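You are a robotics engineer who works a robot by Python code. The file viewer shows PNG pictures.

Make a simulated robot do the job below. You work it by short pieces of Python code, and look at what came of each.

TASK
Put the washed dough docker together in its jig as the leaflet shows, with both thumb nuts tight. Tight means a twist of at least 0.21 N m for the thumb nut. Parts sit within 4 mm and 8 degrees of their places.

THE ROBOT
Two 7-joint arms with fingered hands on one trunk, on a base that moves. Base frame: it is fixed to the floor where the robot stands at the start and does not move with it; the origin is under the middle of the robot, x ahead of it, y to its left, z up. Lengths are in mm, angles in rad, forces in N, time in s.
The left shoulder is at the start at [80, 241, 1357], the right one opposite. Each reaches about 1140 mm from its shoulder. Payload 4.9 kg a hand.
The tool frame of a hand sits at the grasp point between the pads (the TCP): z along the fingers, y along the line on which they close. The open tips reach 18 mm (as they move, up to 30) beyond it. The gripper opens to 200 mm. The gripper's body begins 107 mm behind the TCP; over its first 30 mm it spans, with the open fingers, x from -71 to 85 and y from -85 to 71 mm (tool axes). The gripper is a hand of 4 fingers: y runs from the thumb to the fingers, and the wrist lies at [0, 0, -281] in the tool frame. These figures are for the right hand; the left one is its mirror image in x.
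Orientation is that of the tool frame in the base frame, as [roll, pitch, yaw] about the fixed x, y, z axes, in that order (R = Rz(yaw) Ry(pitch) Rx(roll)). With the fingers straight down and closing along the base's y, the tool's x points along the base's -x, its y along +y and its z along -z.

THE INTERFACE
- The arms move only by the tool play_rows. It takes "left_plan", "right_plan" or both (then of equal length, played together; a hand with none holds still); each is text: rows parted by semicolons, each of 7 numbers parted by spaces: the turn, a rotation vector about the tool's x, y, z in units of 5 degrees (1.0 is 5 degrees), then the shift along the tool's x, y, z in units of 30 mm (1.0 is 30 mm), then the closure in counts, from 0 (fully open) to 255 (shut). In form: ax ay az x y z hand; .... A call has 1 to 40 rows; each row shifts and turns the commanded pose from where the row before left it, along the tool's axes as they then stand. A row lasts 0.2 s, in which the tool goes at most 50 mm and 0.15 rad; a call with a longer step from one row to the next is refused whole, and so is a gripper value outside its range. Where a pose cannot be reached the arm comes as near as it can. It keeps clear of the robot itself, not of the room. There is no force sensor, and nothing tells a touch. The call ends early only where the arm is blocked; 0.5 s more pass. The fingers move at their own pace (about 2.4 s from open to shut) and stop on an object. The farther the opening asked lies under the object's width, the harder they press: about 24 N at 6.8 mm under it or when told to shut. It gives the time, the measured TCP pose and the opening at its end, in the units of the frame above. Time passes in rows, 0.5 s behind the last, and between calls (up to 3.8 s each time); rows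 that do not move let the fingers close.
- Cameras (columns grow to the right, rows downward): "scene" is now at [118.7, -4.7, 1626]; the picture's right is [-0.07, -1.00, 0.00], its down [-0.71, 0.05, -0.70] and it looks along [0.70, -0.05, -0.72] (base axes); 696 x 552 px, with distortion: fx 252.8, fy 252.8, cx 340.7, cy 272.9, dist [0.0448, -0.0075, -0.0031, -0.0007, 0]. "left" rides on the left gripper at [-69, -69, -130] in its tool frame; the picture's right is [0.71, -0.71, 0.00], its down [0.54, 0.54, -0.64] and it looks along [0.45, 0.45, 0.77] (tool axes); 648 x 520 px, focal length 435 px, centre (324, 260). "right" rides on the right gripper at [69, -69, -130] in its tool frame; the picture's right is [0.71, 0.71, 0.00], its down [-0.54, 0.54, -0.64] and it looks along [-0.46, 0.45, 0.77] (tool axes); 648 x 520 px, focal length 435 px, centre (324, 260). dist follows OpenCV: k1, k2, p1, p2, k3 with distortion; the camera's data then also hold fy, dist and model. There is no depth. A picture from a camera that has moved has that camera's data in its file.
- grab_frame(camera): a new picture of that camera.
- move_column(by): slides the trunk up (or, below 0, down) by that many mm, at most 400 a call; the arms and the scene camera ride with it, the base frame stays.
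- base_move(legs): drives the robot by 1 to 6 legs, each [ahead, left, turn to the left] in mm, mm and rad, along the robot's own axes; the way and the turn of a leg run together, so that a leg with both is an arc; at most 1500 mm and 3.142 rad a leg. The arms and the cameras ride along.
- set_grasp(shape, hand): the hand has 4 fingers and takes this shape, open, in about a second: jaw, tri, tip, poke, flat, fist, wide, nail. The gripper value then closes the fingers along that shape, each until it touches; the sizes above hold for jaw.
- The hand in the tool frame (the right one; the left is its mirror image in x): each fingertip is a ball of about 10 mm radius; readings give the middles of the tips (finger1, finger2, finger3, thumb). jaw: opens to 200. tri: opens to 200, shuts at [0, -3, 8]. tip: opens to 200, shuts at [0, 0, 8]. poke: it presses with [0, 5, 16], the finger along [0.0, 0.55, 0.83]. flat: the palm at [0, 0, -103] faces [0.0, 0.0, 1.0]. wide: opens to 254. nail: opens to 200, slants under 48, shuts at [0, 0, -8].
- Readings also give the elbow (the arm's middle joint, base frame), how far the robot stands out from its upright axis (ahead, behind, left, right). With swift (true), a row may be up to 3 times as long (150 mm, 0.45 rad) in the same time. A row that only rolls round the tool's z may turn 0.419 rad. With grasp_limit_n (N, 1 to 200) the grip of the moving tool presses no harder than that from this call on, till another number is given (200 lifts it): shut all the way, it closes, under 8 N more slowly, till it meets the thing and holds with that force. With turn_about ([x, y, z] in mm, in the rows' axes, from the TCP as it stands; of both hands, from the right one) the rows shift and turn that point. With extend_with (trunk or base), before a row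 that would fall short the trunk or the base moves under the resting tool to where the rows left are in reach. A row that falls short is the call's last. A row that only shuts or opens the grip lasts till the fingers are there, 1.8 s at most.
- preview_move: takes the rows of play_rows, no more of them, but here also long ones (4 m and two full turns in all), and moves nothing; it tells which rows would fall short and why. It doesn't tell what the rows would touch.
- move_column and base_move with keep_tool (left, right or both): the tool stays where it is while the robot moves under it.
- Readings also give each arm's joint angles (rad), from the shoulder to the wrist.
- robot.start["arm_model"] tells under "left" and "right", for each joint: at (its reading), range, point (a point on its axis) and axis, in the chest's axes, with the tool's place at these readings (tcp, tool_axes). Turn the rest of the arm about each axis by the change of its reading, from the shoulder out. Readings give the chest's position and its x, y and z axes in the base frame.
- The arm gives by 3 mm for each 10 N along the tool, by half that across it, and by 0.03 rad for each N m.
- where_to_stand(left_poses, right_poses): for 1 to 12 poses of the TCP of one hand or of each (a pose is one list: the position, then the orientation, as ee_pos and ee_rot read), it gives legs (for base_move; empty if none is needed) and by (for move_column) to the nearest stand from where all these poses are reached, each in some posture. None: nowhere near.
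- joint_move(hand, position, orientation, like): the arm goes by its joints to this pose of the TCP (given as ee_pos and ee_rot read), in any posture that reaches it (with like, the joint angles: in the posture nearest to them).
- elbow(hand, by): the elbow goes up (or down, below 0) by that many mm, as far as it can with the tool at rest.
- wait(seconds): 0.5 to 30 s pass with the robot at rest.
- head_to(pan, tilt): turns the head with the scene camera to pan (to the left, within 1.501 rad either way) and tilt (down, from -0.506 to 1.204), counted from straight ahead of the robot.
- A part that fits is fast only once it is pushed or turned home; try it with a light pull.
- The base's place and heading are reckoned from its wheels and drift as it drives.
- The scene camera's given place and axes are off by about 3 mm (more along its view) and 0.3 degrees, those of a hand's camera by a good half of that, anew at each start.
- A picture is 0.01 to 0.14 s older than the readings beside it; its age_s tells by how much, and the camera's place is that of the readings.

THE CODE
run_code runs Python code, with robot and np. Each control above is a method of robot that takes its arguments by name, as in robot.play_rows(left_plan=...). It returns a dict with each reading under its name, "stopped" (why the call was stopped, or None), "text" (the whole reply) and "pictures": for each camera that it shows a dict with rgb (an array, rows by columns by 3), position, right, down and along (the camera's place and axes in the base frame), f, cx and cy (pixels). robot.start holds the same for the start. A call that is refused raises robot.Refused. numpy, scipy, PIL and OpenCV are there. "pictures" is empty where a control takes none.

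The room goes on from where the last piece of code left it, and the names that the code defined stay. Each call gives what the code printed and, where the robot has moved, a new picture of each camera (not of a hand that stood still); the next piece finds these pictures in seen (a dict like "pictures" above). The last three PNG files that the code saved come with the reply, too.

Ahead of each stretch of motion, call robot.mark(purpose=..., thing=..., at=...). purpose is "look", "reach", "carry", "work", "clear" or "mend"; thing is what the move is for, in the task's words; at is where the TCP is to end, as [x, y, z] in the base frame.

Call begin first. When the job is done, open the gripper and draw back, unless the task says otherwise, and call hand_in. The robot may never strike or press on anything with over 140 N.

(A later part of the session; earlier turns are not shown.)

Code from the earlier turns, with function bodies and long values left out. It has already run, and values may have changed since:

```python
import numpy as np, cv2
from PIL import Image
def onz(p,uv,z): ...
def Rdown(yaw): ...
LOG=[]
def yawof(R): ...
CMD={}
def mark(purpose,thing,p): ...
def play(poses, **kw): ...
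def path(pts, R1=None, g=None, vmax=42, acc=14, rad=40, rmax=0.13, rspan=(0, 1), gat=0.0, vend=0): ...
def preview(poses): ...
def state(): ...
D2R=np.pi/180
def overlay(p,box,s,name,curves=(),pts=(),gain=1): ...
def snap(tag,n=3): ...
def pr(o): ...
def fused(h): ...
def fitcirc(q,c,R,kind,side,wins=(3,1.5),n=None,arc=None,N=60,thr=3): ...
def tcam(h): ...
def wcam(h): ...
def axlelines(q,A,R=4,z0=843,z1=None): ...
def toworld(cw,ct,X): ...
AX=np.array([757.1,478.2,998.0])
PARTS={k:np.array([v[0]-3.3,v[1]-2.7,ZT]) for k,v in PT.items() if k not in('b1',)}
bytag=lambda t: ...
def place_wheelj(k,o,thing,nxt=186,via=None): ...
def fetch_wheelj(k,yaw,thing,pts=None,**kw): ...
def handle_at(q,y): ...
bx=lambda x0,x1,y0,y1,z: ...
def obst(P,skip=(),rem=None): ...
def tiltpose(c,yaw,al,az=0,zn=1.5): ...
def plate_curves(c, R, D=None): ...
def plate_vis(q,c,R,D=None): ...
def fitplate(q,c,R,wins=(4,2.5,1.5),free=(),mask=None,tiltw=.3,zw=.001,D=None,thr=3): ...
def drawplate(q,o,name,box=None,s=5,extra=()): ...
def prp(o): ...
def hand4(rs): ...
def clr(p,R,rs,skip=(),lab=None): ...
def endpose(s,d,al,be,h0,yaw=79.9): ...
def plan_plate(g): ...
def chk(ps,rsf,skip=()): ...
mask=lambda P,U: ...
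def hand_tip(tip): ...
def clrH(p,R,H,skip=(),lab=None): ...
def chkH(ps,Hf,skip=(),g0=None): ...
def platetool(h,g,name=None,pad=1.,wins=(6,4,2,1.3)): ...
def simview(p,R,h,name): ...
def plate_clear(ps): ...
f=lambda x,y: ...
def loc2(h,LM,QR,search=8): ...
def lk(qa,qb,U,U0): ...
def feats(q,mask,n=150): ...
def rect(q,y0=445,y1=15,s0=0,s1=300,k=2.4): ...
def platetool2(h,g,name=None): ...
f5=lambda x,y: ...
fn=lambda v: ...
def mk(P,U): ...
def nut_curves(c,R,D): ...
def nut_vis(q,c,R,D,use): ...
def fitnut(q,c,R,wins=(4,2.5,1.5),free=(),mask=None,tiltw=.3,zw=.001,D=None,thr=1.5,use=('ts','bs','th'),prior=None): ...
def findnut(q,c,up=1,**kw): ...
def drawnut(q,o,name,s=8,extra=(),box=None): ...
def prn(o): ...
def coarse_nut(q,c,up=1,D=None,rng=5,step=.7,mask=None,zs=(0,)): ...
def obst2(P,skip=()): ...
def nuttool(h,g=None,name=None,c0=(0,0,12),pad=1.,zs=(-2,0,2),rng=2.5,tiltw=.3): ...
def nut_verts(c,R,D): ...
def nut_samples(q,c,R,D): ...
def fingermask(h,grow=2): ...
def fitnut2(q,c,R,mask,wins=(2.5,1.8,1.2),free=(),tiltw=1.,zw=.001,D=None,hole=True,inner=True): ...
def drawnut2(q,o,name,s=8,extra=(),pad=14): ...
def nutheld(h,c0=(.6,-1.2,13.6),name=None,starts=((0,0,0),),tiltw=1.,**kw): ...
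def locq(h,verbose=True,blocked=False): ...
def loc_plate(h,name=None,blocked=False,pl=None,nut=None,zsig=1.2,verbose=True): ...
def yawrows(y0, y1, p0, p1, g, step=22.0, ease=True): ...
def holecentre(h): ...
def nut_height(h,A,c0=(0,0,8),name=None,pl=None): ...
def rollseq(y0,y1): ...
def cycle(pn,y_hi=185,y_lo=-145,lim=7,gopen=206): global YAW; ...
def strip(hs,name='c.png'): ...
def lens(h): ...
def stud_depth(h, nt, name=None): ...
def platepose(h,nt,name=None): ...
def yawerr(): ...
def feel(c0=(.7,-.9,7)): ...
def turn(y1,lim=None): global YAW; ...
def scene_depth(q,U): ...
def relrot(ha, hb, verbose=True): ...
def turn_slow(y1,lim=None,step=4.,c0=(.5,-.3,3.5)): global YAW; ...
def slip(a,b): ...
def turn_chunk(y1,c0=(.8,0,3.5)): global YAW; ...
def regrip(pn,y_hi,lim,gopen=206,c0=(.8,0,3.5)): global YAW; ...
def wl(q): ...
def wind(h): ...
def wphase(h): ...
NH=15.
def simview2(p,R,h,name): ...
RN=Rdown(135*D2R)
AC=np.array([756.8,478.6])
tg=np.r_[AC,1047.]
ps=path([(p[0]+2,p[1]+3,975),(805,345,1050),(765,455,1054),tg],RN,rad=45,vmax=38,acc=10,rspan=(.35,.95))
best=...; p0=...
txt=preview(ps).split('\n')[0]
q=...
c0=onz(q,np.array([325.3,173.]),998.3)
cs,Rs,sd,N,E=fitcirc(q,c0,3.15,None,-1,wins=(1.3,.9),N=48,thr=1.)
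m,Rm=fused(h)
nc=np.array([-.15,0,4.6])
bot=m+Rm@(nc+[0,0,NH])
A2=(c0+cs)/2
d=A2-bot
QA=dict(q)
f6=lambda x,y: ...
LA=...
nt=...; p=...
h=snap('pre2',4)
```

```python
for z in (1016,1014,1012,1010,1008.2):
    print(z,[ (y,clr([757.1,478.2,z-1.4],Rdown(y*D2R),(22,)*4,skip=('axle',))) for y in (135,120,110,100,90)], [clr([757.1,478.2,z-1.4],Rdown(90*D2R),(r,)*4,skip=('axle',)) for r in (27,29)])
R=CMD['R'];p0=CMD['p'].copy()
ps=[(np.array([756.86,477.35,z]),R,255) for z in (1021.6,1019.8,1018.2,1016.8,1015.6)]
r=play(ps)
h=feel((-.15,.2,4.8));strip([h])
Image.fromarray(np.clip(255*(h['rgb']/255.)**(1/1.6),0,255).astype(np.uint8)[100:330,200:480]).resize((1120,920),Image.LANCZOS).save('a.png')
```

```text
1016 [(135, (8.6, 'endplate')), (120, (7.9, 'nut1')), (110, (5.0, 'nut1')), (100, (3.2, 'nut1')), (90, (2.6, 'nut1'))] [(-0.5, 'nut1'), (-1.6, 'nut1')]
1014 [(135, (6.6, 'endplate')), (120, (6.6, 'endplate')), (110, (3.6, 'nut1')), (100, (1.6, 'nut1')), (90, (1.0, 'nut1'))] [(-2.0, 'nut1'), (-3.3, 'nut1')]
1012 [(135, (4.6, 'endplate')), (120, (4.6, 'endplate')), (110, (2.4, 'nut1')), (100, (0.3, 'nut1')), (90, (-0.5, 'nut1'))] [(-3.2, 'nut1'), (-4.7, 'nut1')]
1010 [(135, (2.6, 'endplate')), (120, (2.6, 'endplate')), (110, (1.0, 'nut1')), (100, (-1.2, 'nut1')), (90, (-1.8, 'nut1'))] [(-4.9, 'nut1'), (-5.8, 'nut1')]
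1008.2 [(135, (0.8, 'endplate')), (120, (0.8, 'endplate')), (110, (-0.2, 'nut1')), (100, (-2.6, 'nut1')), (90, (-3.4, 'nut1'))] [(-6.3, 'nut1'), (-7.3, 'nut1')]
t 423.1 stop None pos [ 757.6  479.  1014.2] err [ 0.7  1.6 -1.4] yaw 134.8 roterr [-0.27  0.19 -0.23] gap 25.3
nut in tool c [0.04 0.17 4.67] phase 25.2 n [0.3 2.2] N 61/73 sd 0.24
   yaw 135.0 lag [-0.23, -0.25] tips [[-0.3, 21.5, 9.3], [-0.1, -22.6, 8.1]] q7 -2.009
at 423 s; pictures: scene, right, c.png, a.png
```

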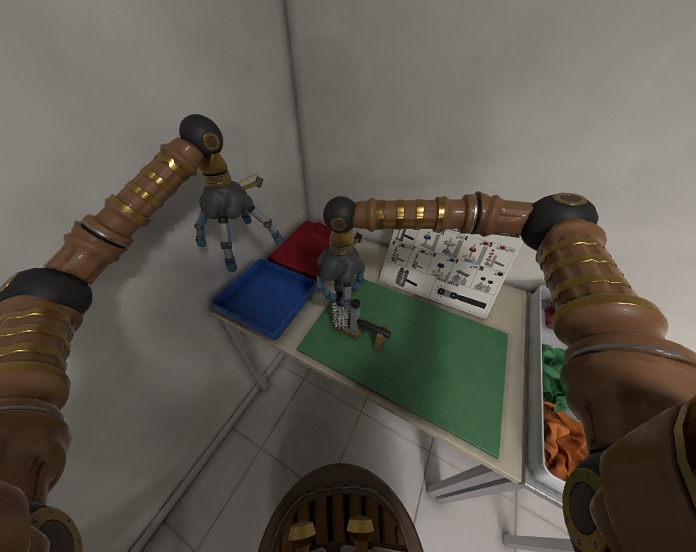

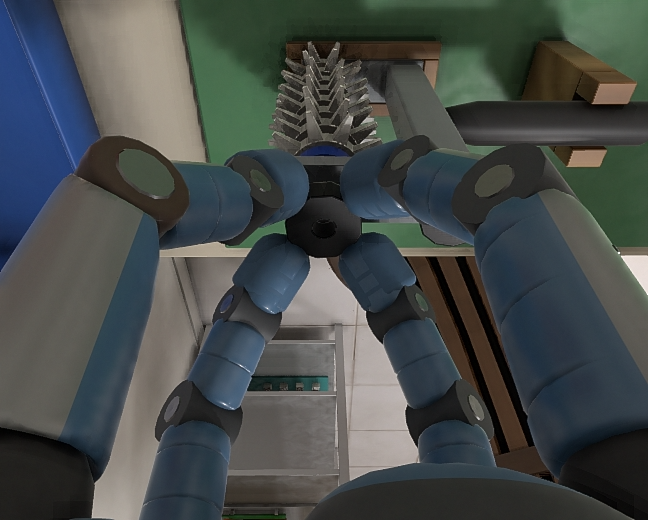

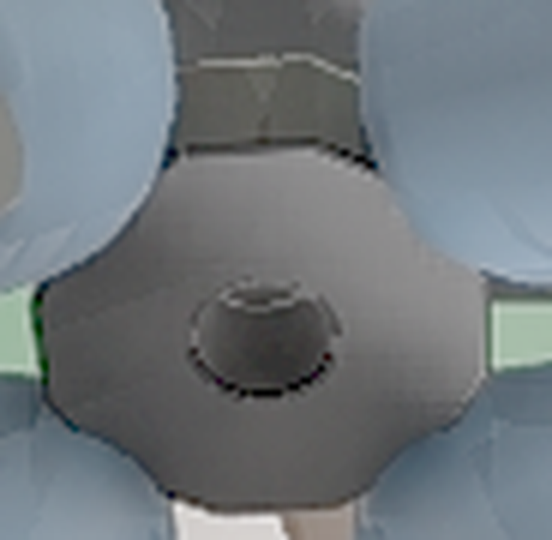

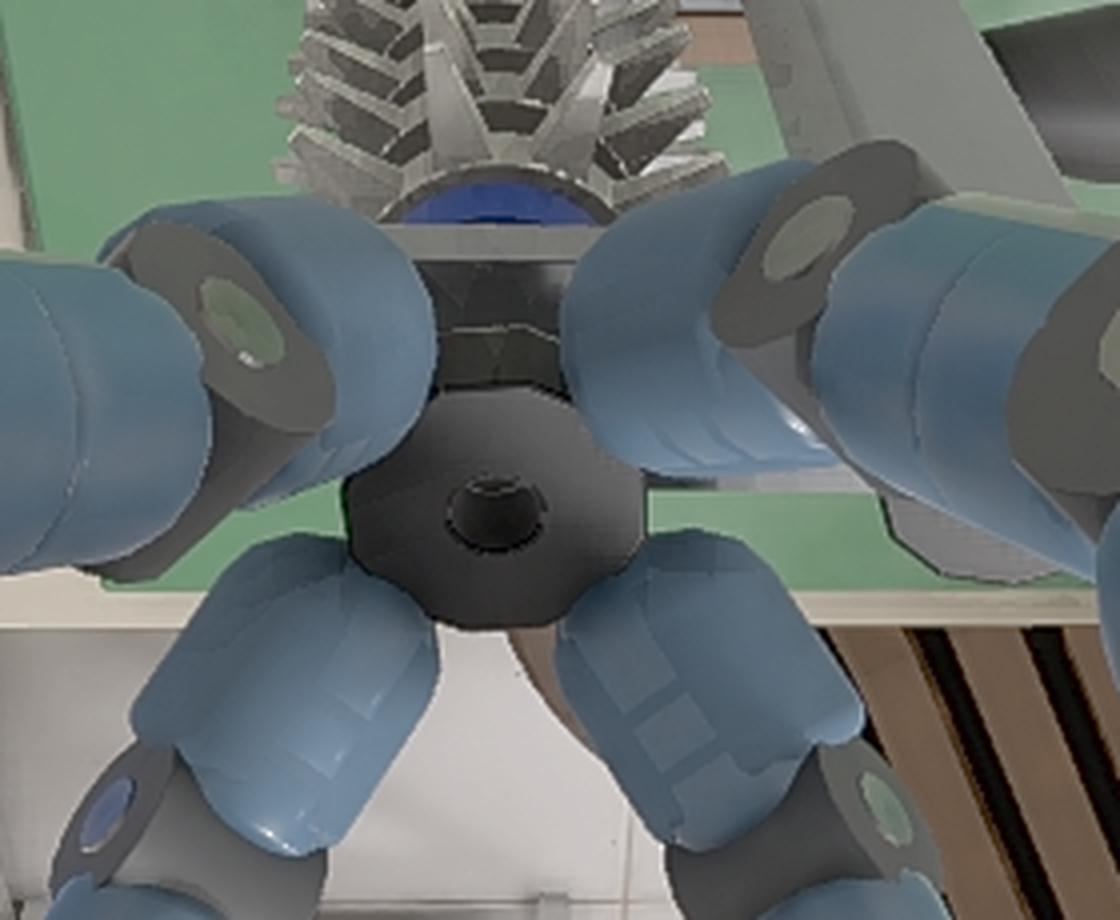

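```python
print([ (y,clr([757.1,478.2,1012.6],Rdown(y*D2R),(27,)*4,skip=('axle',))) for y in (135,145,150,155,160,165)])
mark('work','second thumb nut',[756.85,477.4,1014.4])
ps=[(np.array([756.85,477.4,1015.0]),Rdown(131*D2R),255),(np.array([756.85,477.4,1014.4]),Rdown(123*D2R),255)]
pn=ps[-1][0]
n=10;v=np.r_[16,np.full(n,(123+145-40)/n),16,8];print(v)
ps+=[(pn,Rdown(y*D2R),255) for y in 123-np.cumsum(v)]
print(preview(ps).split('\n')[0])
r=play(ps);YAW=-145.
h1=feel((0,.2,4.8));state();strip([h,h1]);print('slip',slip(h,h1))
```

```text
[(135, (7.1, 'endplate')), (145, (6.6, 'endplate')), (150, (5.1, 'nut1')), (155, (3.1, 'nut1')), (160, (1.3, 'nut1')), (165, (-0.1, 'nut1'))]
[16.  22.8 22.8 22.8 22.8 22.8 22.8 22.8 22.8 22.8 22.8 16.   8. ]
every row is in reach
t 426.9 stop None pos [ 757.   476.8 1012.8] err [ 0.2 -0.6 -1.6] yaw -145.0 roterr [-0.09 -0.13 -0.02] gap 25.4
nut in tool c [ 0.45 -0.38  4.1 ] phase 20.7 n [1.9 2.3] N 55/70 sd 0.29
   yaw -145.0 lag [-0.02, -0.13] tips [[-0.4, 21.9, 7.7], [-0.7, -22.7, 8.2]] q7 2.852
tips [[22.0, -1.6, 8.5], [-0.4, 21.9, 7.7], [-22.6, -0.1, 7.9], [-0.7, -22.7, 8.2]] q [0.539, 1.349, -1.524, 1.895, 1.367, -1.684, 2.852] chest [277.0, 83.0, 1355.1]
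slip -4.509841939905545
at 427 s; pictures: scene, right, c.png
```

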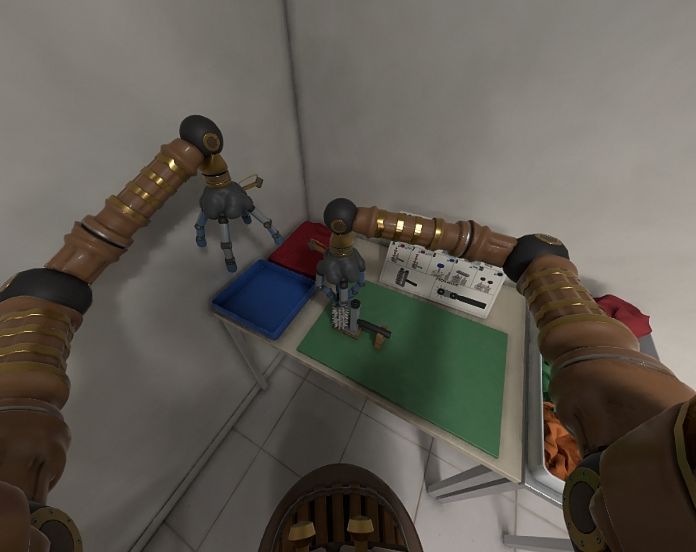

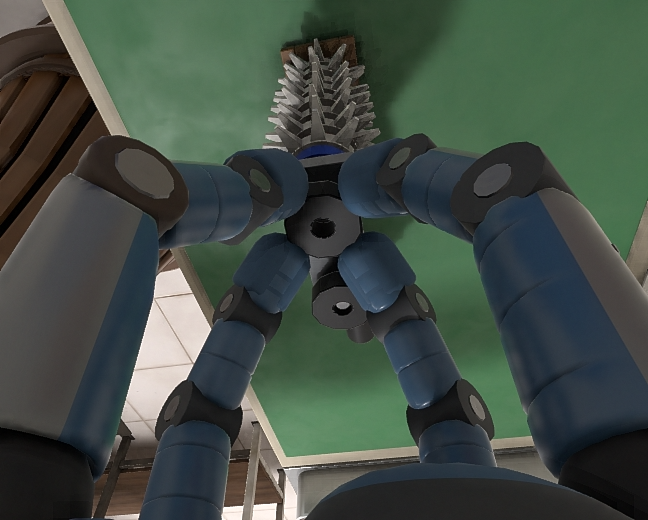

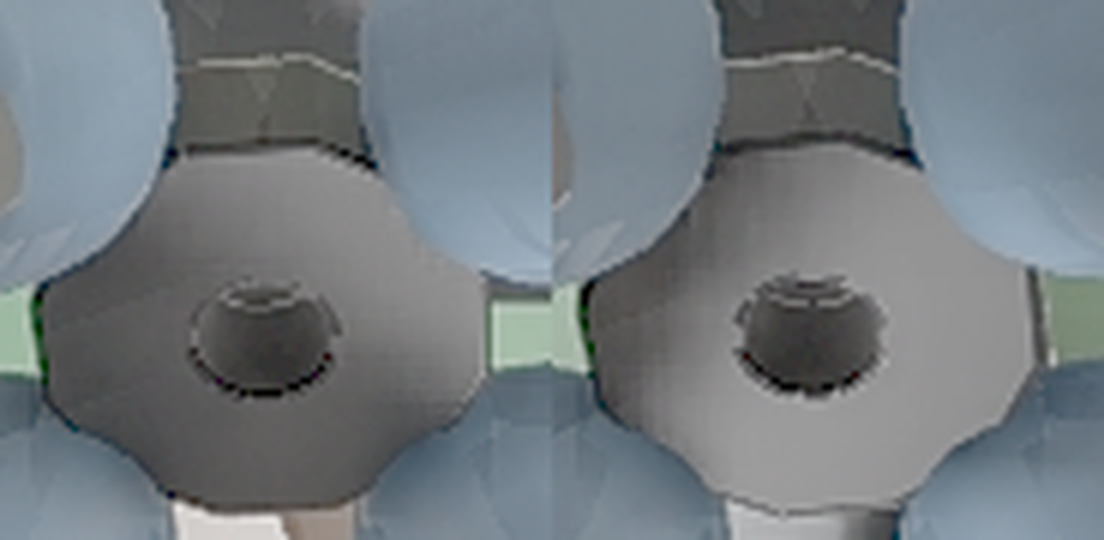

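```python
def cyc2(zg,y_hi=155.,y_lo=-145.,lim=6,gopen=211,zb=1020.,xy=(756.85,477.45),n=1):
    global YAW
    ps=[];p=CMD['p'].copy();y0=YAW
    for k in range(n):
        pn=np.r_[xy,zg];pb=np.r_[xy,zb]
        ps+=[(p,Rdown(y0*D2R),gopen),((p+pb)/2,Rdown((y0+6)*D2R),gopen),(pb,Rdown((y0+14)*D2R),gopen)]
        T=y_hi-14-(y0+14);m=int(np.ceil((T-32)/23.8));v=np.r_[16,np.full(m,(T-32)/m),16]
        ps+=[(pb,Rdown(y*D2R),gopen) for y in y0+14+np.cumsum(v)]
        ps+=[((pn+pb)/2,Rdown((y_hi-6)*D2R),gopen),(pn,Rdown(y_hi*D2R),gopen),(pn,Rdown(y_hi*D2R),255)]
        ps+=[(pn,Rdown(y*D2R),255) for y in rollseq(y_hi,y_lo)]
        p=pn;y0=y_lo
    return ps
ps=cyc2(1014.0,y_hi=150.);print(len(ps))
# clearance on the way (open r=27.3, shut r=22)
for p,R,g in ps:
    c=clr(p+[.25,.75,-1.4],R,((27.3 if g<255 else 22),)*4,skip=('axle',))
    if c[0]<3:print(round(np.degrees(yawof(R))),p[2],g,c)
```

```text
33
-92 1020.0 211 (2.3, 'nut1')
2 1020.0 211 (2.4, 'nut1')
96 1020.0 211 (2.6, 'nut1')
104 1014.0 255 (2.2, 'nut1')
81 1014.0 255 (1.5, 'nut1')
14 1014.0 255 (2.2, 'nut1')
-9 1014.0 255 (1.5, 'nut1')
-76 1014.0 255 (2.3, 'nut1')
-99 1014.0 255 (1.5, 'nut1')
at 427 s; pictures: none, as the robot has not moved
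```

```python
def go(ps,lim,c0,y_lo=-145.):
    global YAW
    txt=preview(ps).split('\n')[0]
    if not txt.startswith('every'):print(txt);return None
    r=play(ps,grasp_limit_n=lim);YAW=y_lo;h=feel(c0);print('   nut top z',round(h['m'][0][2]-h['nt']['c'][2],2),'tips',h['tips'].tolist());return h
h2=go(ps,6,(.4,-.4,5));strip([h1,h2]);stud_depth(h2,h2['nt'])
```

```text
t 436.2 stop None pos [ 757.9  477.7 1010.1] err [ 1.1  0.2 -3.9] yaw -144.9 roterr [ 0.13 -0.12  0.1 ] gap 22.8
nut in tool c [-0.69  0.58  7.07] phase 16.6 n [0.8 0.6] N 55/65 sd 0.21
   yaw -145.0 lag [0.1, 0.05] tips [[-0.4, 21.9, 7.7], [-0.5, -21.7, 7.6]] q7 2.841
   nut top z 1003.03 tips [[21.0, 0.1, 7.7], [-0.4, 21.9, 7.7], [-22.1, -0.2, 9.5], [-0.5, -21.7, 7.6]]
stud edge -1.60 bore far edge 4.55 -> depth 6.72
at 436 s; pictures: scene, c.png
```

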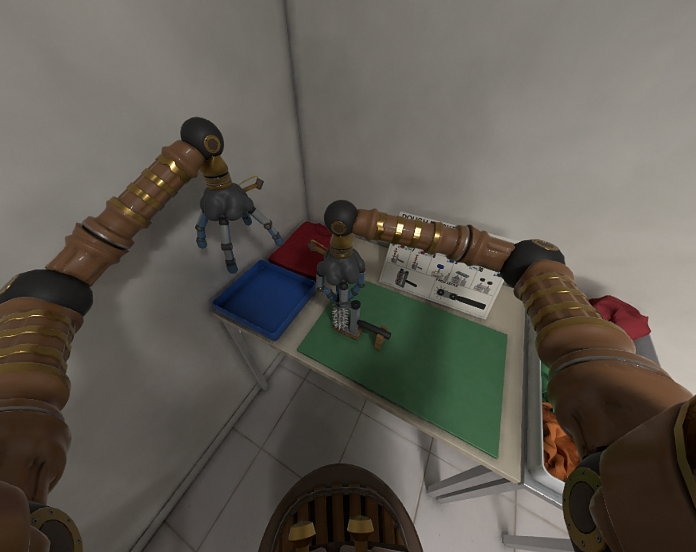

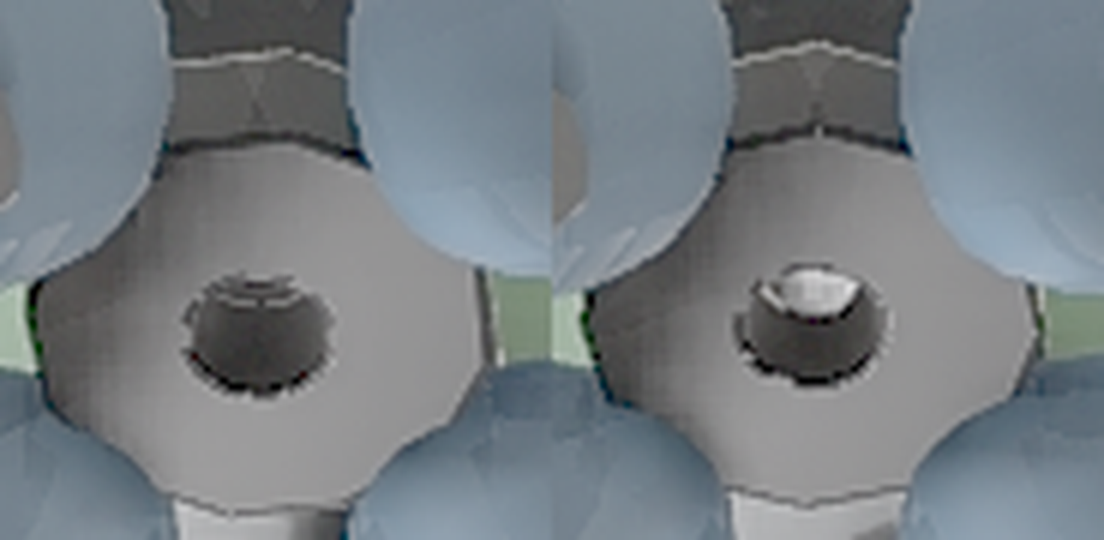

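```python
relrot(h1,h2);state();print(LOG[-2]['r']['right_joint angles'],LOG[-2]['r']['chest position'])
G=lambda x:np.clip(255*(x['rgb']/255.)**(1/1.6),0,255).astype(np.uint8)
Image.fromarray(np.concatenate([G(h1)[20:360,220:430],G(h2)[20:360,220:430]],1)).resize((1260,1020),Image.LANCZOS).save('a.png')
print(h1['position'],h2['position'],h1['m'][0],h2['m'][0])
```

```text
rel rot [0.19 0.03 0.15] TCP shift [ 0.23  0.95 -1.64] n 52 med 0.25
tips [[21.0, 0.1, 7.7], [-0.4, 21.9, 7.7], [-22.1, -0.2, 9.5], [-0.5, -21.7, 7.6]] q [0.541, 1.319, -1.51, 1.892, 1.342, -1.702, 2.841] chest [277.1, 83.2, 1357.5]
[0.539, 1.349, -1.524, 1.895, 1.367, -1.684, 2.852] [277.0, 83.0, 1355.1]
[ 773.95  573.29 1141.5 ] [ 773.43  573.94 1141.7 ] [ 757.    476.83 1012.8 ] [ 757.93  477.69 1010.1 ]
at 436 s; pictures: a.png
```

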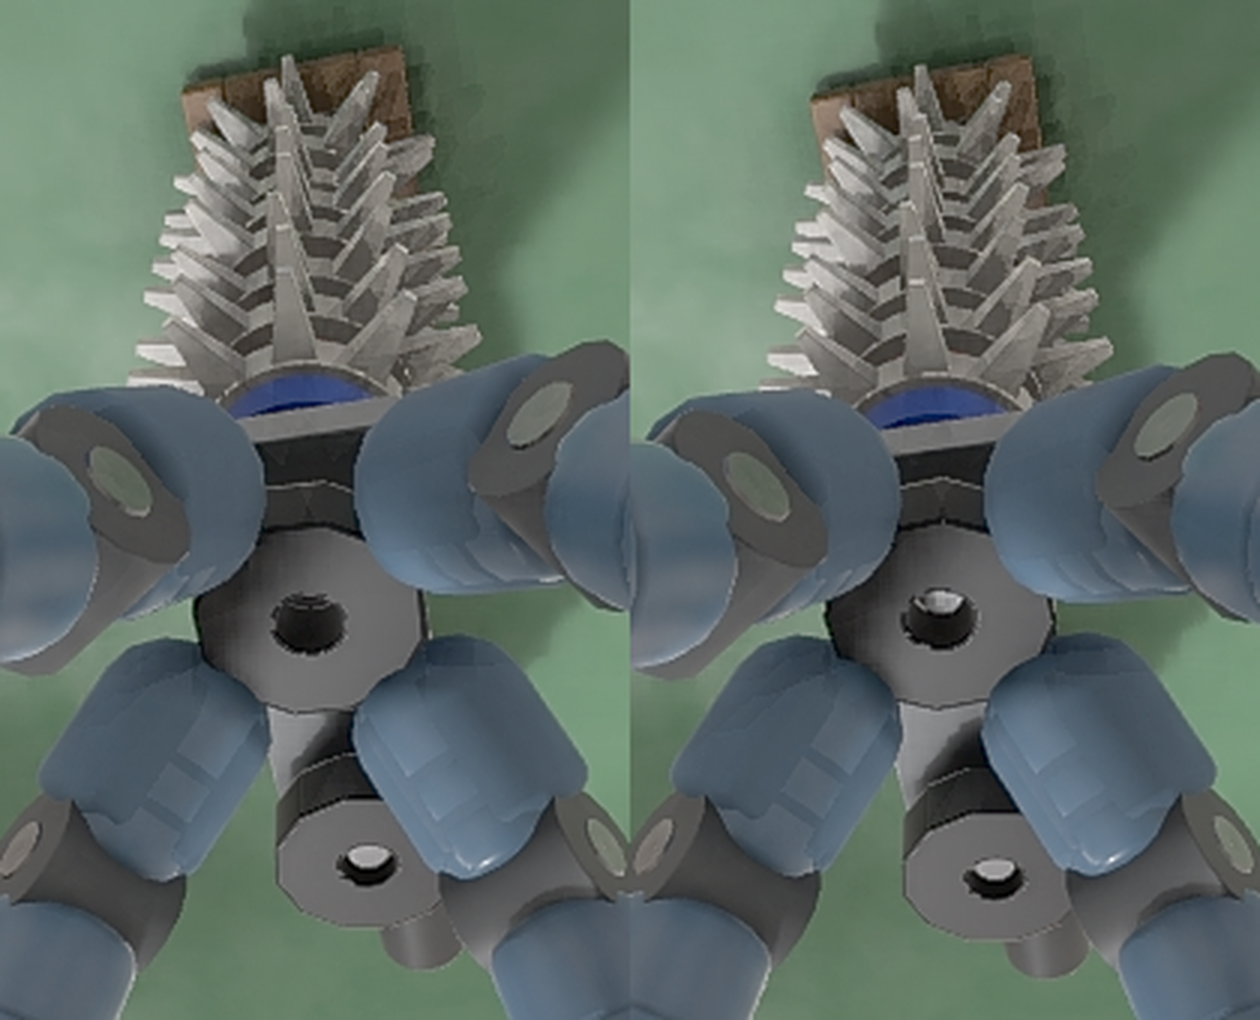

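```python
h3=go(cyc2(1014.0,y_hi=150.),6,(-.3,.3,8.2));strip([h1,h2,h3]);stud_depth(h3,h3['nt']);relrot(h2,h3)
```

```text
t 445.8 stop None pos [ 757.   477.5 1015.6] err [0.2 0.  1.6] yaw -145.4 roterr [-0.25  0.1  -0.36] gap 22.2
nut in tool c [  61.51  -61.58 -115.05] phase 10.9 n [-0.1 -0.9] N 27/42 sd 0.30
   yaw -145.0 lag [-0.36, -0.28] tips [[-0.4, 16.5, 6.2], [0.5, -15.1, 5.3]] q7 2.841
   nut top z 1130.65 tips [[16.9, -0.7, 5.9], [-0.4, 16.5, 6.2], [-16.8, -0.8, 6.3], [0.5, -15.1, 5.3]]
stud edge -2.80 bore far edge 1.20 -> depth 11.49
   rel rot [-0.23  0.34 -0.38] TCP shift [0.05 0.53 5.82] n 34 med 0.38
at 446 s; pictures: scene, right, c.png
```

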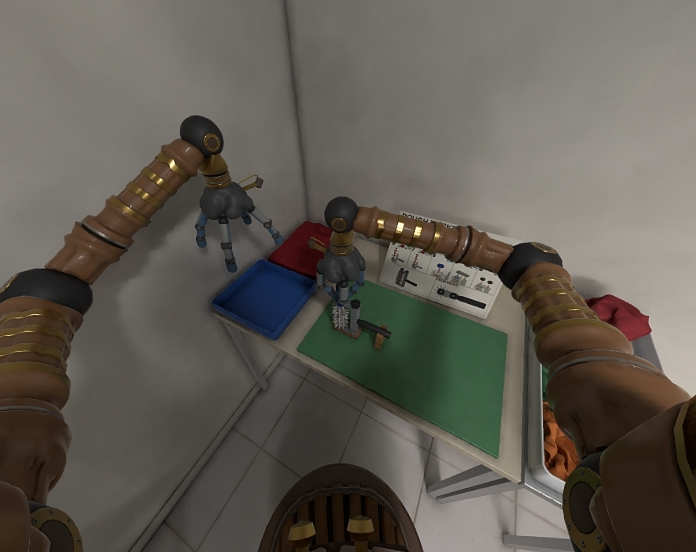

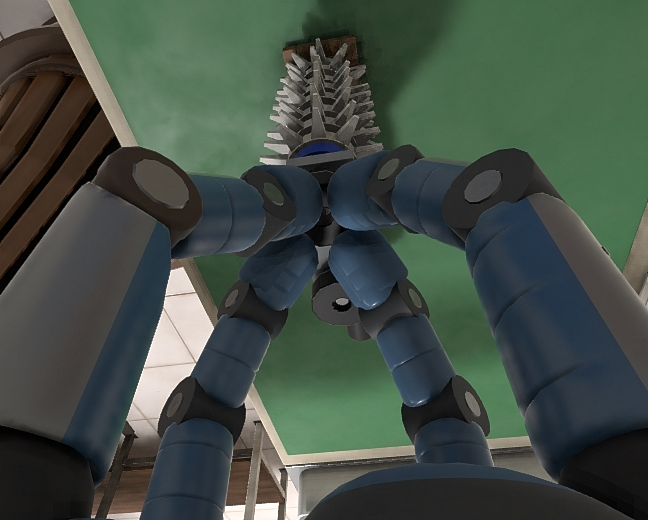

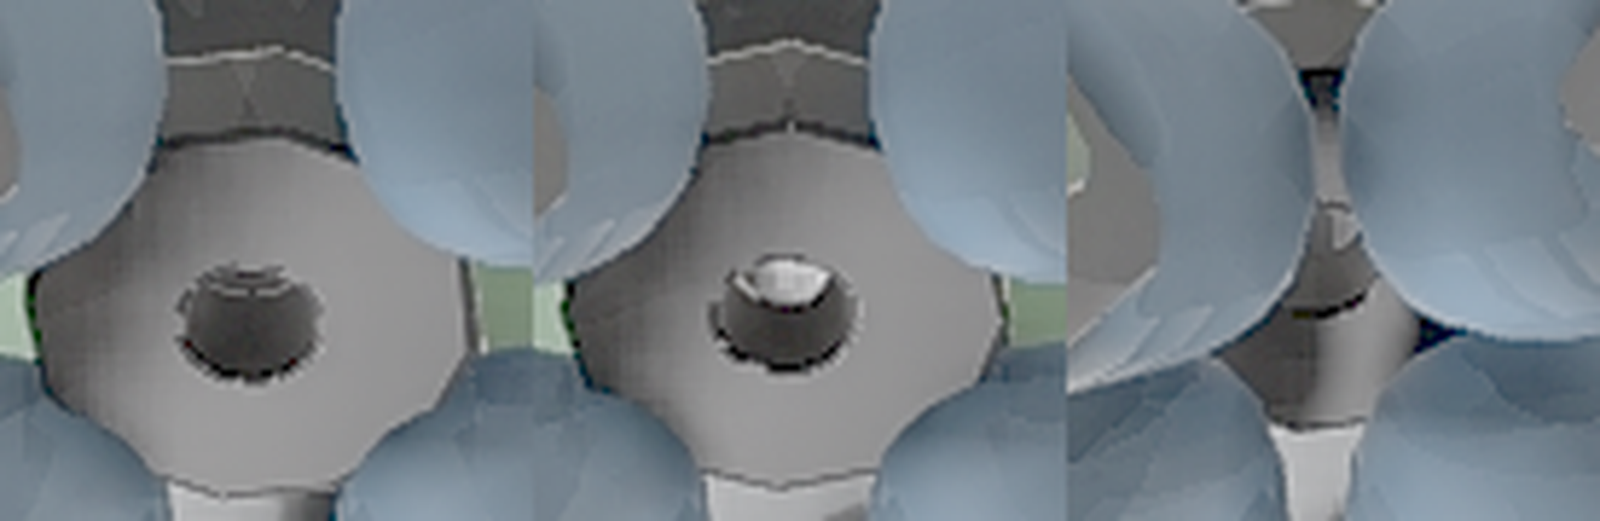

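```python
ps=cyc2(1014.0,y_hi=150.);k=[i for i,x in enumerate(ps) if x[2]==255][0];ps=ps[:k]
print(preview(ps).split('\n')[0])
r=play(ps,grasp_limit_n=6);YAW=150.
h4=feel((0,0,10));print('nut top z',round(h4['m'][0][2]-h4['nt']['c'][2],2),h4['tips'].tolist());stud_depth(h4,h4['nt']);strip([h2,h4])
Image.fromarray(G(h4)[60:360,180:520]).resize((1360,1200),Image.LANCZOS).save('a.png')
```

```text
every row is in reach
t 450.4 stop None pos [ 758.3  478.3 1012.3] err [ 1.5  0.9 -1.7] yaw 150.3 roterr [-0.36  0.14  0.3 ] gap 33.7
nut in tool c [-0.14 -0.79  8.02] phase 14.3 n [ 0.9 -1.7] N 94/128 sd 0.22
   yaw 150.0 lag [0.3, 0.26] tips [[0.3, 26.8, 8.1], [0.0, -27.1, 8.0]] q7 -2.281
nut top z 1004.28 [[26.6, 0.2, 9.6], [0.3, 26.8, 8.1], [-27.0, -0.1, 8.0], [0.0, -27.1, 8.0]]
stud edge -0.10 bore far edge 4.70 -> depth 4.62
at 450 s; pictures: scene, right, c.png, a.png
```

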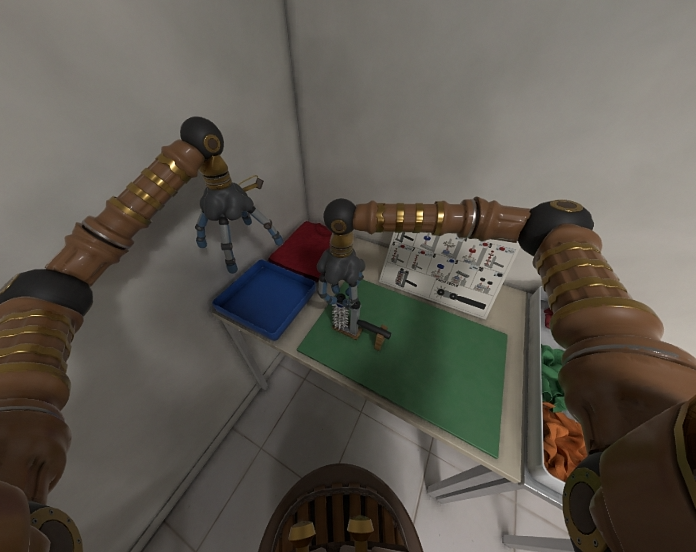

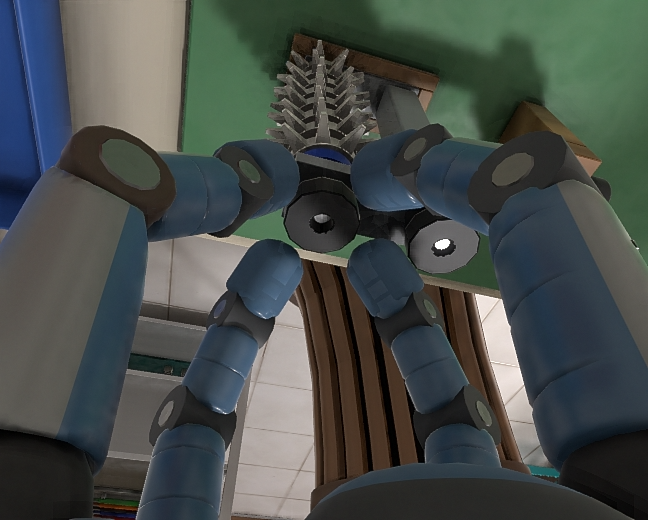

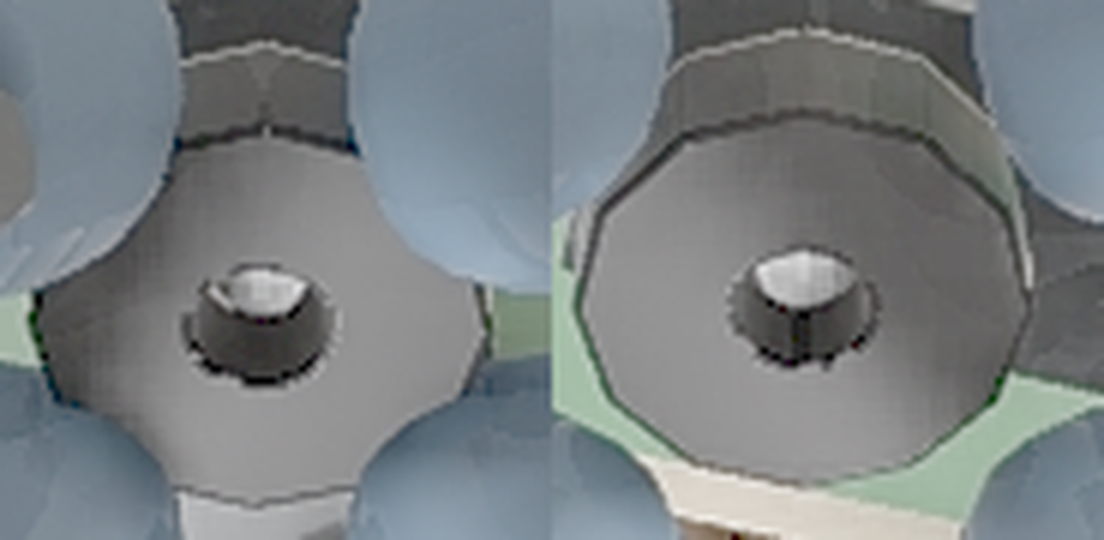

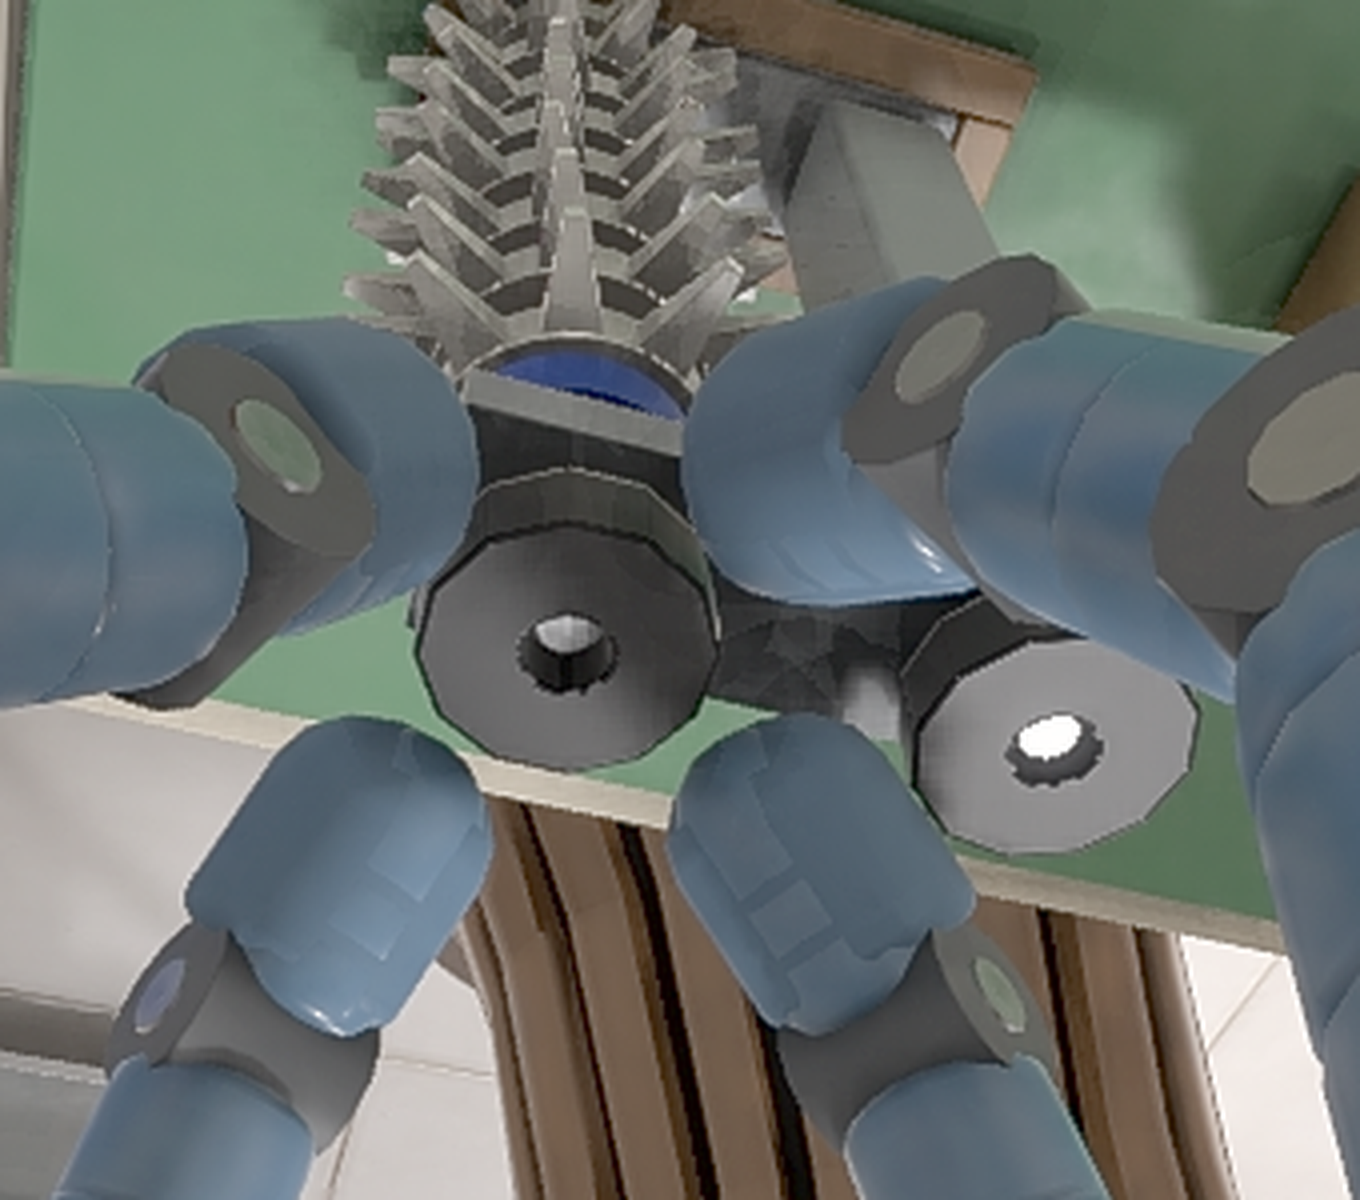

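```python
Rm=CMD['R'];pm=h4['m'][0]
c1=Rm.T@(np.array([757.2,425.9,1001.7])-pm);print(c1)
n1=nutheld(h4,c1,'b.png',starts=((0,0,0),(1,1,0),(-1,-1,0)),tiltw=3.)
n2=nutheld(h4,(0,-.5,9),'c.png',tiltw=3.)
for n_ in(n1,n2):
    print((pm+Rm@n_['c']).round(2));stud_depth(h4,n_)
print(np.linalg.norm(n1['c']-n2['c']))
```

```text
[25.24 45.94 10.6 ]
nut in tool c [23.98 48.04 14.87] phase 25.6 n [0.3 0.6] N 77/101 sd 0.22
nut in tool c [ 0.16 -1.14  7.25] phase 14.8 n [ 1.2 -0.6] N 112/133 sd 0.22
[755.05 424.72 997.43]
stud edge 0.60 bore far edge 4.50 -> depth 2.93
[ 759.02  479.21 1005.05]
stud edge -0.20 bore far edge 4.60 -> depth 4.77
55.16421862829878
at 450 s; pictures: b.png, c.png
```

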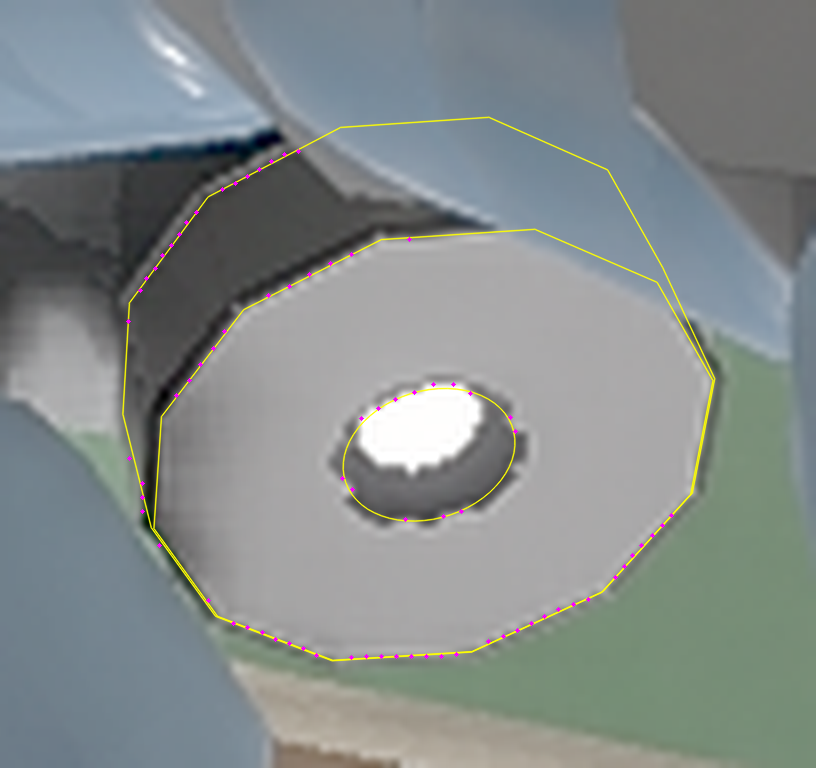

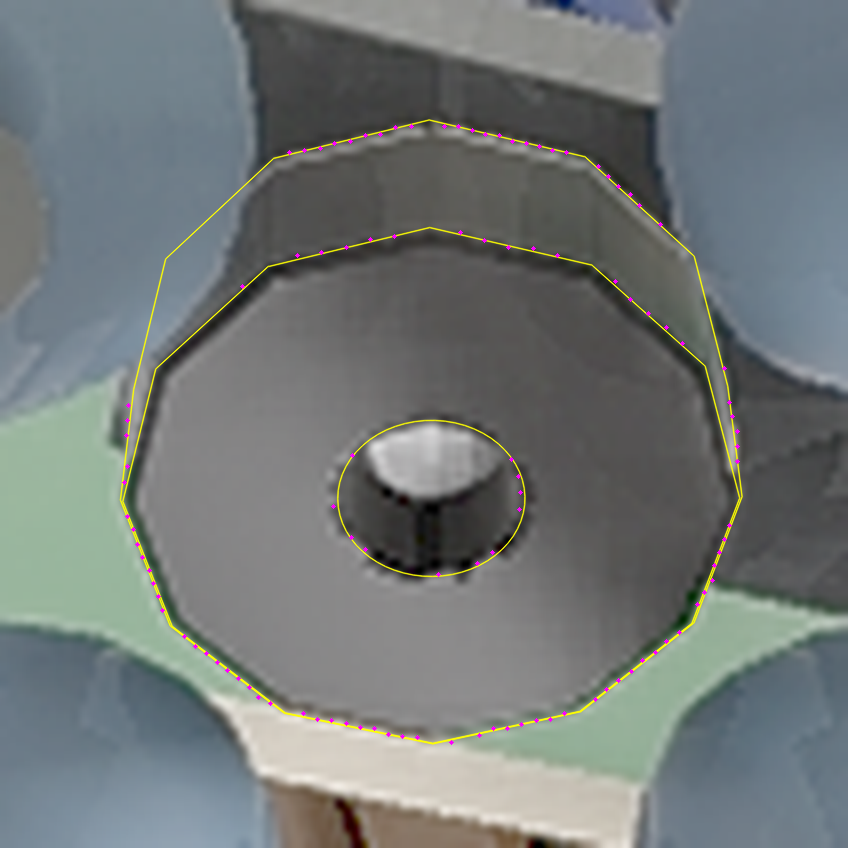

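```python
pn=np.array([756.85,477.5,1012.4])
ps=[(pn,Rdown(150*D2R),211),(pn,Rdown(150*D2R),255)]+[(pn,Rdown(y*D2R),255) for y in (145,137.5,130)]
r=play(ps,grasp_limit_n=6);YAW=130.
h5=feel((0,-.5,7.5));print('slip',slip(h4,h5),h5['tips'].tolist());stud_depth(h5,h5['nt']);strip([h4,h5])
```

```text
t 452.1 stop None pos [ 759.2  477.3 1011.2] err [ 2.4 -0.2 -1.2] yaw 130.1 roterr [-0.35 -0.03  0.13] gap 24.3
nut in tool c [ 0.26 -0.68  5.61] phase 10.6 n [-0.9  0.9] N 56/72 sd 0.24
   yaw 130.0 lag [0.13, -0.03] tips [[0.6, 21.5, 8.0], [-0.1, -22.2, 7.5]] q7 -1.927
slip -3.695661521515996 [[20.7, -0.4, 8.6], [0.6, 21.5, 8.0], [-22.3, 0.3, 7.4], [-0.1, -22.2, 7.5]]
stud edge -0.65 bore far edge 4.10 -> depth 5.35
at 452 s; pictures: scene, right, c.png
```

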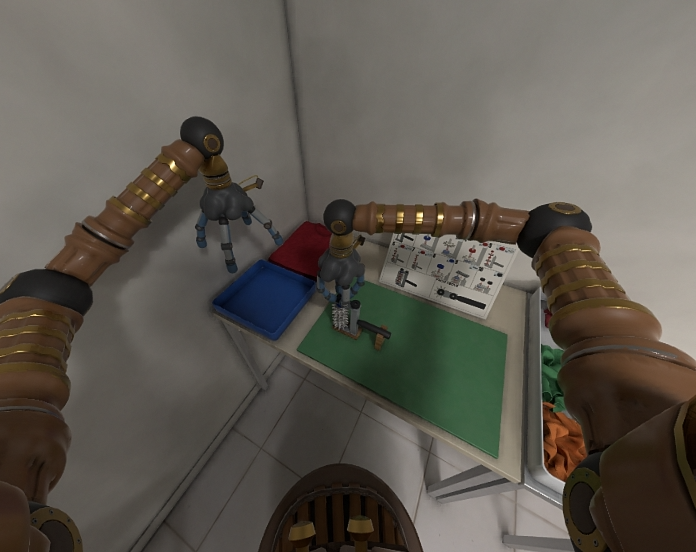

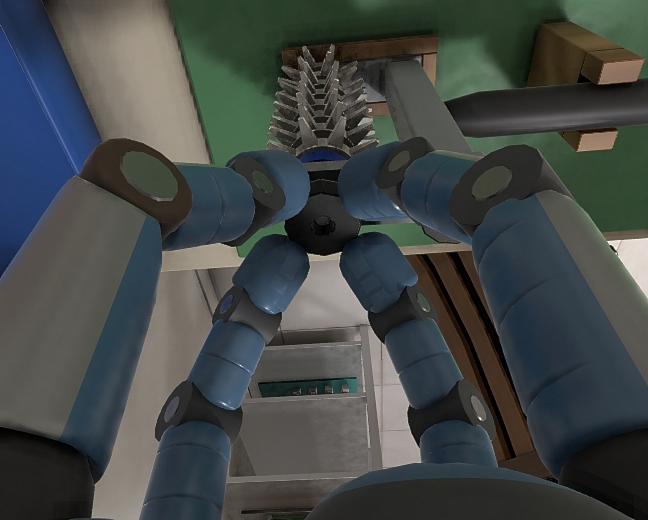

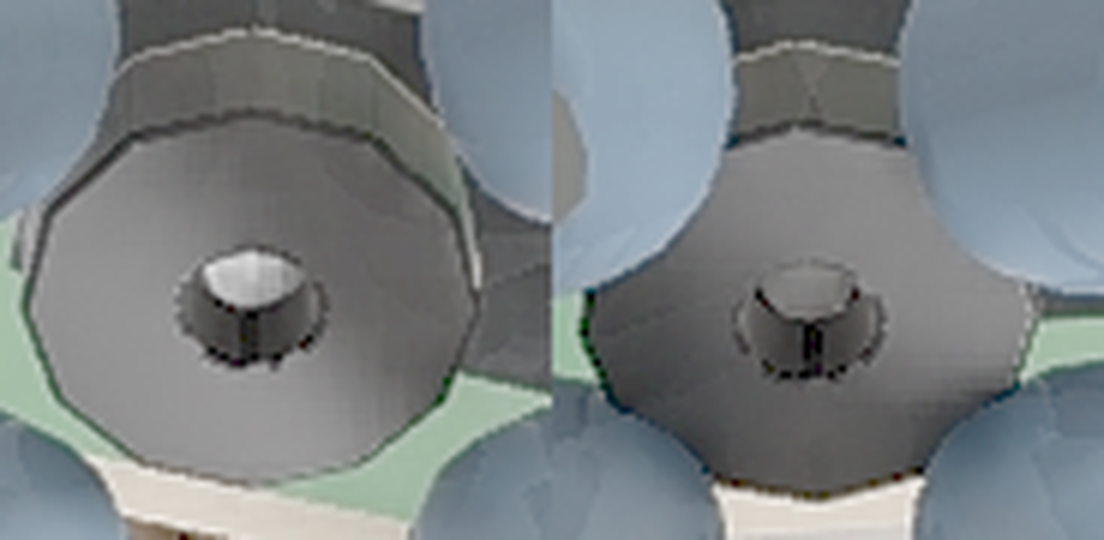

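```python
h6=turn(-145.);print('slip',slip(h5,h6),h6['tips'].tolist());stud_depth(h6,h6['nt']);strip([h2,h5,h6]);relrot(h2,h6)
```

```text
t 455.5 stop None pos [ 758.   478.2 1012.2] err [ 1.2  0.7 -0.2] yaw -145.4 roterr [-0.1   0.21 -0.42] gap 24.0
nut in tool c [-0.71  0.45 10.43] phase 1.0 n [-1.7 -1.9] N 45/58 sd 0.24
   yaw -145.0 lag [-0.42, -0.39] tips [[0.5, 19.8, 7.1], [0.3, -21.3, 8.4]] q7 2.834
slip -9.619639881078186 [[21.6, -1.4, 8.2], [0.5, 19.8, 7.1], [-20.8, 0.1, 6.5], [0.3, -21.3, 8.4]]
stud edge -0.15 bore far edge 4.60 -> depth 4.72
   rel rot [-0.2   0.31 -0.08] TCP shift [-0.51 -0.03  1.39] n 43 med 0.31
at 456 s; pictures: scene, right, c.png
```

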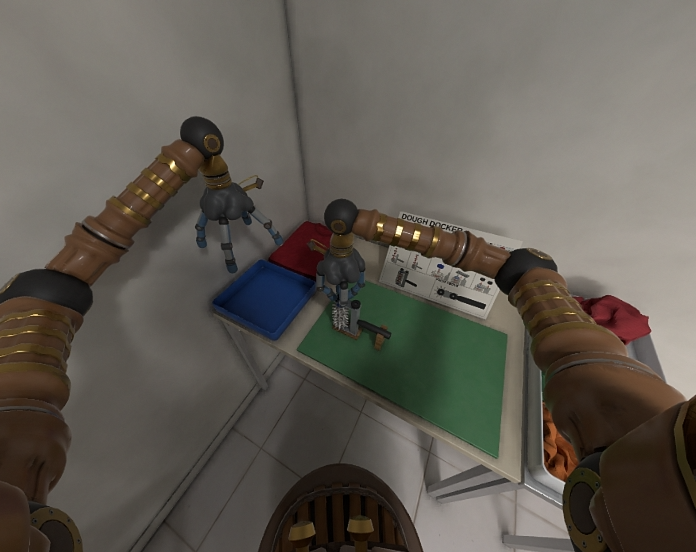

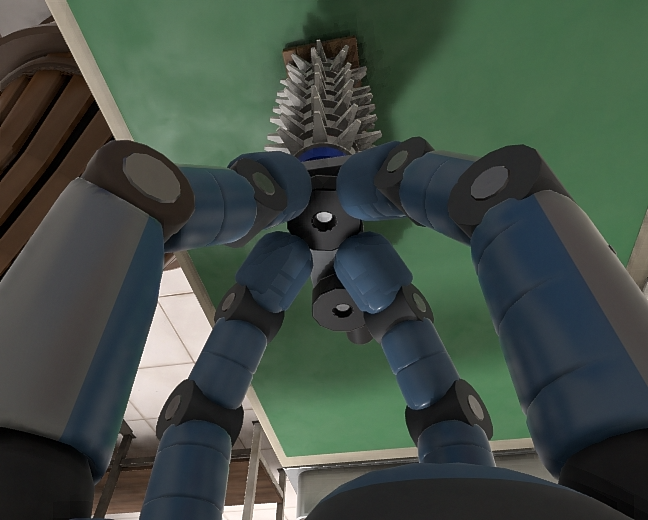

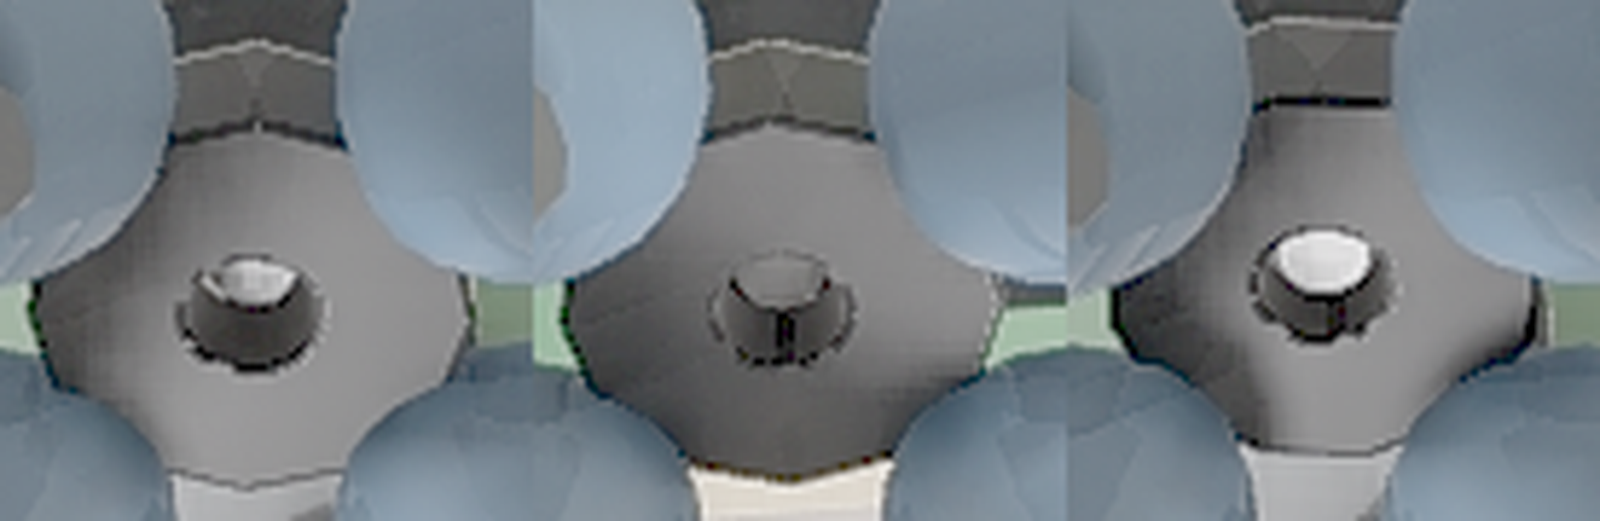

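```python
def nut1ang(h,name=None):
    c1=h['cmd'][1].T@(np.array([757.2,425.9,1001.7])-h['m'][0]);n1=nutheld(h,c1,name,starts=((0,0,0),(1,1,0),(-1,-1,0)),tiltw=3.,zw=.5)
    a=(np.degrees(yawof(h['cmd'][1]))+180-np.degrees(np.arctan2(n1['R'][1,0],n1['R'][0,0])))%30;print('nut1 world angle %.1f'%a);return n1
for x in(h1,h4,h6):nut1ang(x)
h7=go(cyc2(1011.8,y_hi=150.,y_lo=-45.),6,(0,0,8.5),y_lo=-45.);stud_depth(h7,h7['nt']);strip([h5,h6,h7]);print(wphase(h6),wphase(h7))
```

```text
nut in tool c [-29.92  42.65  11.95] phase 0.6 n [0.3 0.3] N 79/98 sd 0.22
nut1 world angle 4.4
nut in tool c [24.   48.   14.81] phase 25.7 n [0.3 0.6] N 76/100 sd 0.22
nut1 world angle 4.3
nut in tool c [-30.47  43.31  11.38] phase 28.0 n [ 0.4 -0.1] N 82/95 sd 0.27
nut1 world angle 7.0
t 463.9 stop None pos [ 757.9  478.2 1012.1] err [1.1 0.8 0.3] yaw -45.5 roterr [-0.1  -0.15 -0.49] gap 23.5
nut in tool c [ 1.29 -0.38  8.49] phase 0.5 n [0.8 0.9] N 44/56 sd 0.18
   yaw -45.0 lag [-0.49, -0.58] tips [[0.5, 19.8, 7.1], [0.5, -19.5, 6.4]] q7 1.119
   nut top z 1003.61 tips [[20.0, 0.2, 8.7], [0.5, 19.8, 7.1], [-19.7, 0.5, 8.3], [0.5, -19.5, 6.4]]
stud edge 0.60 bore far edge 4.35 -> depth 3.64
4.0 14.5
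at 464 s; pictures: scene, right, c.png
```

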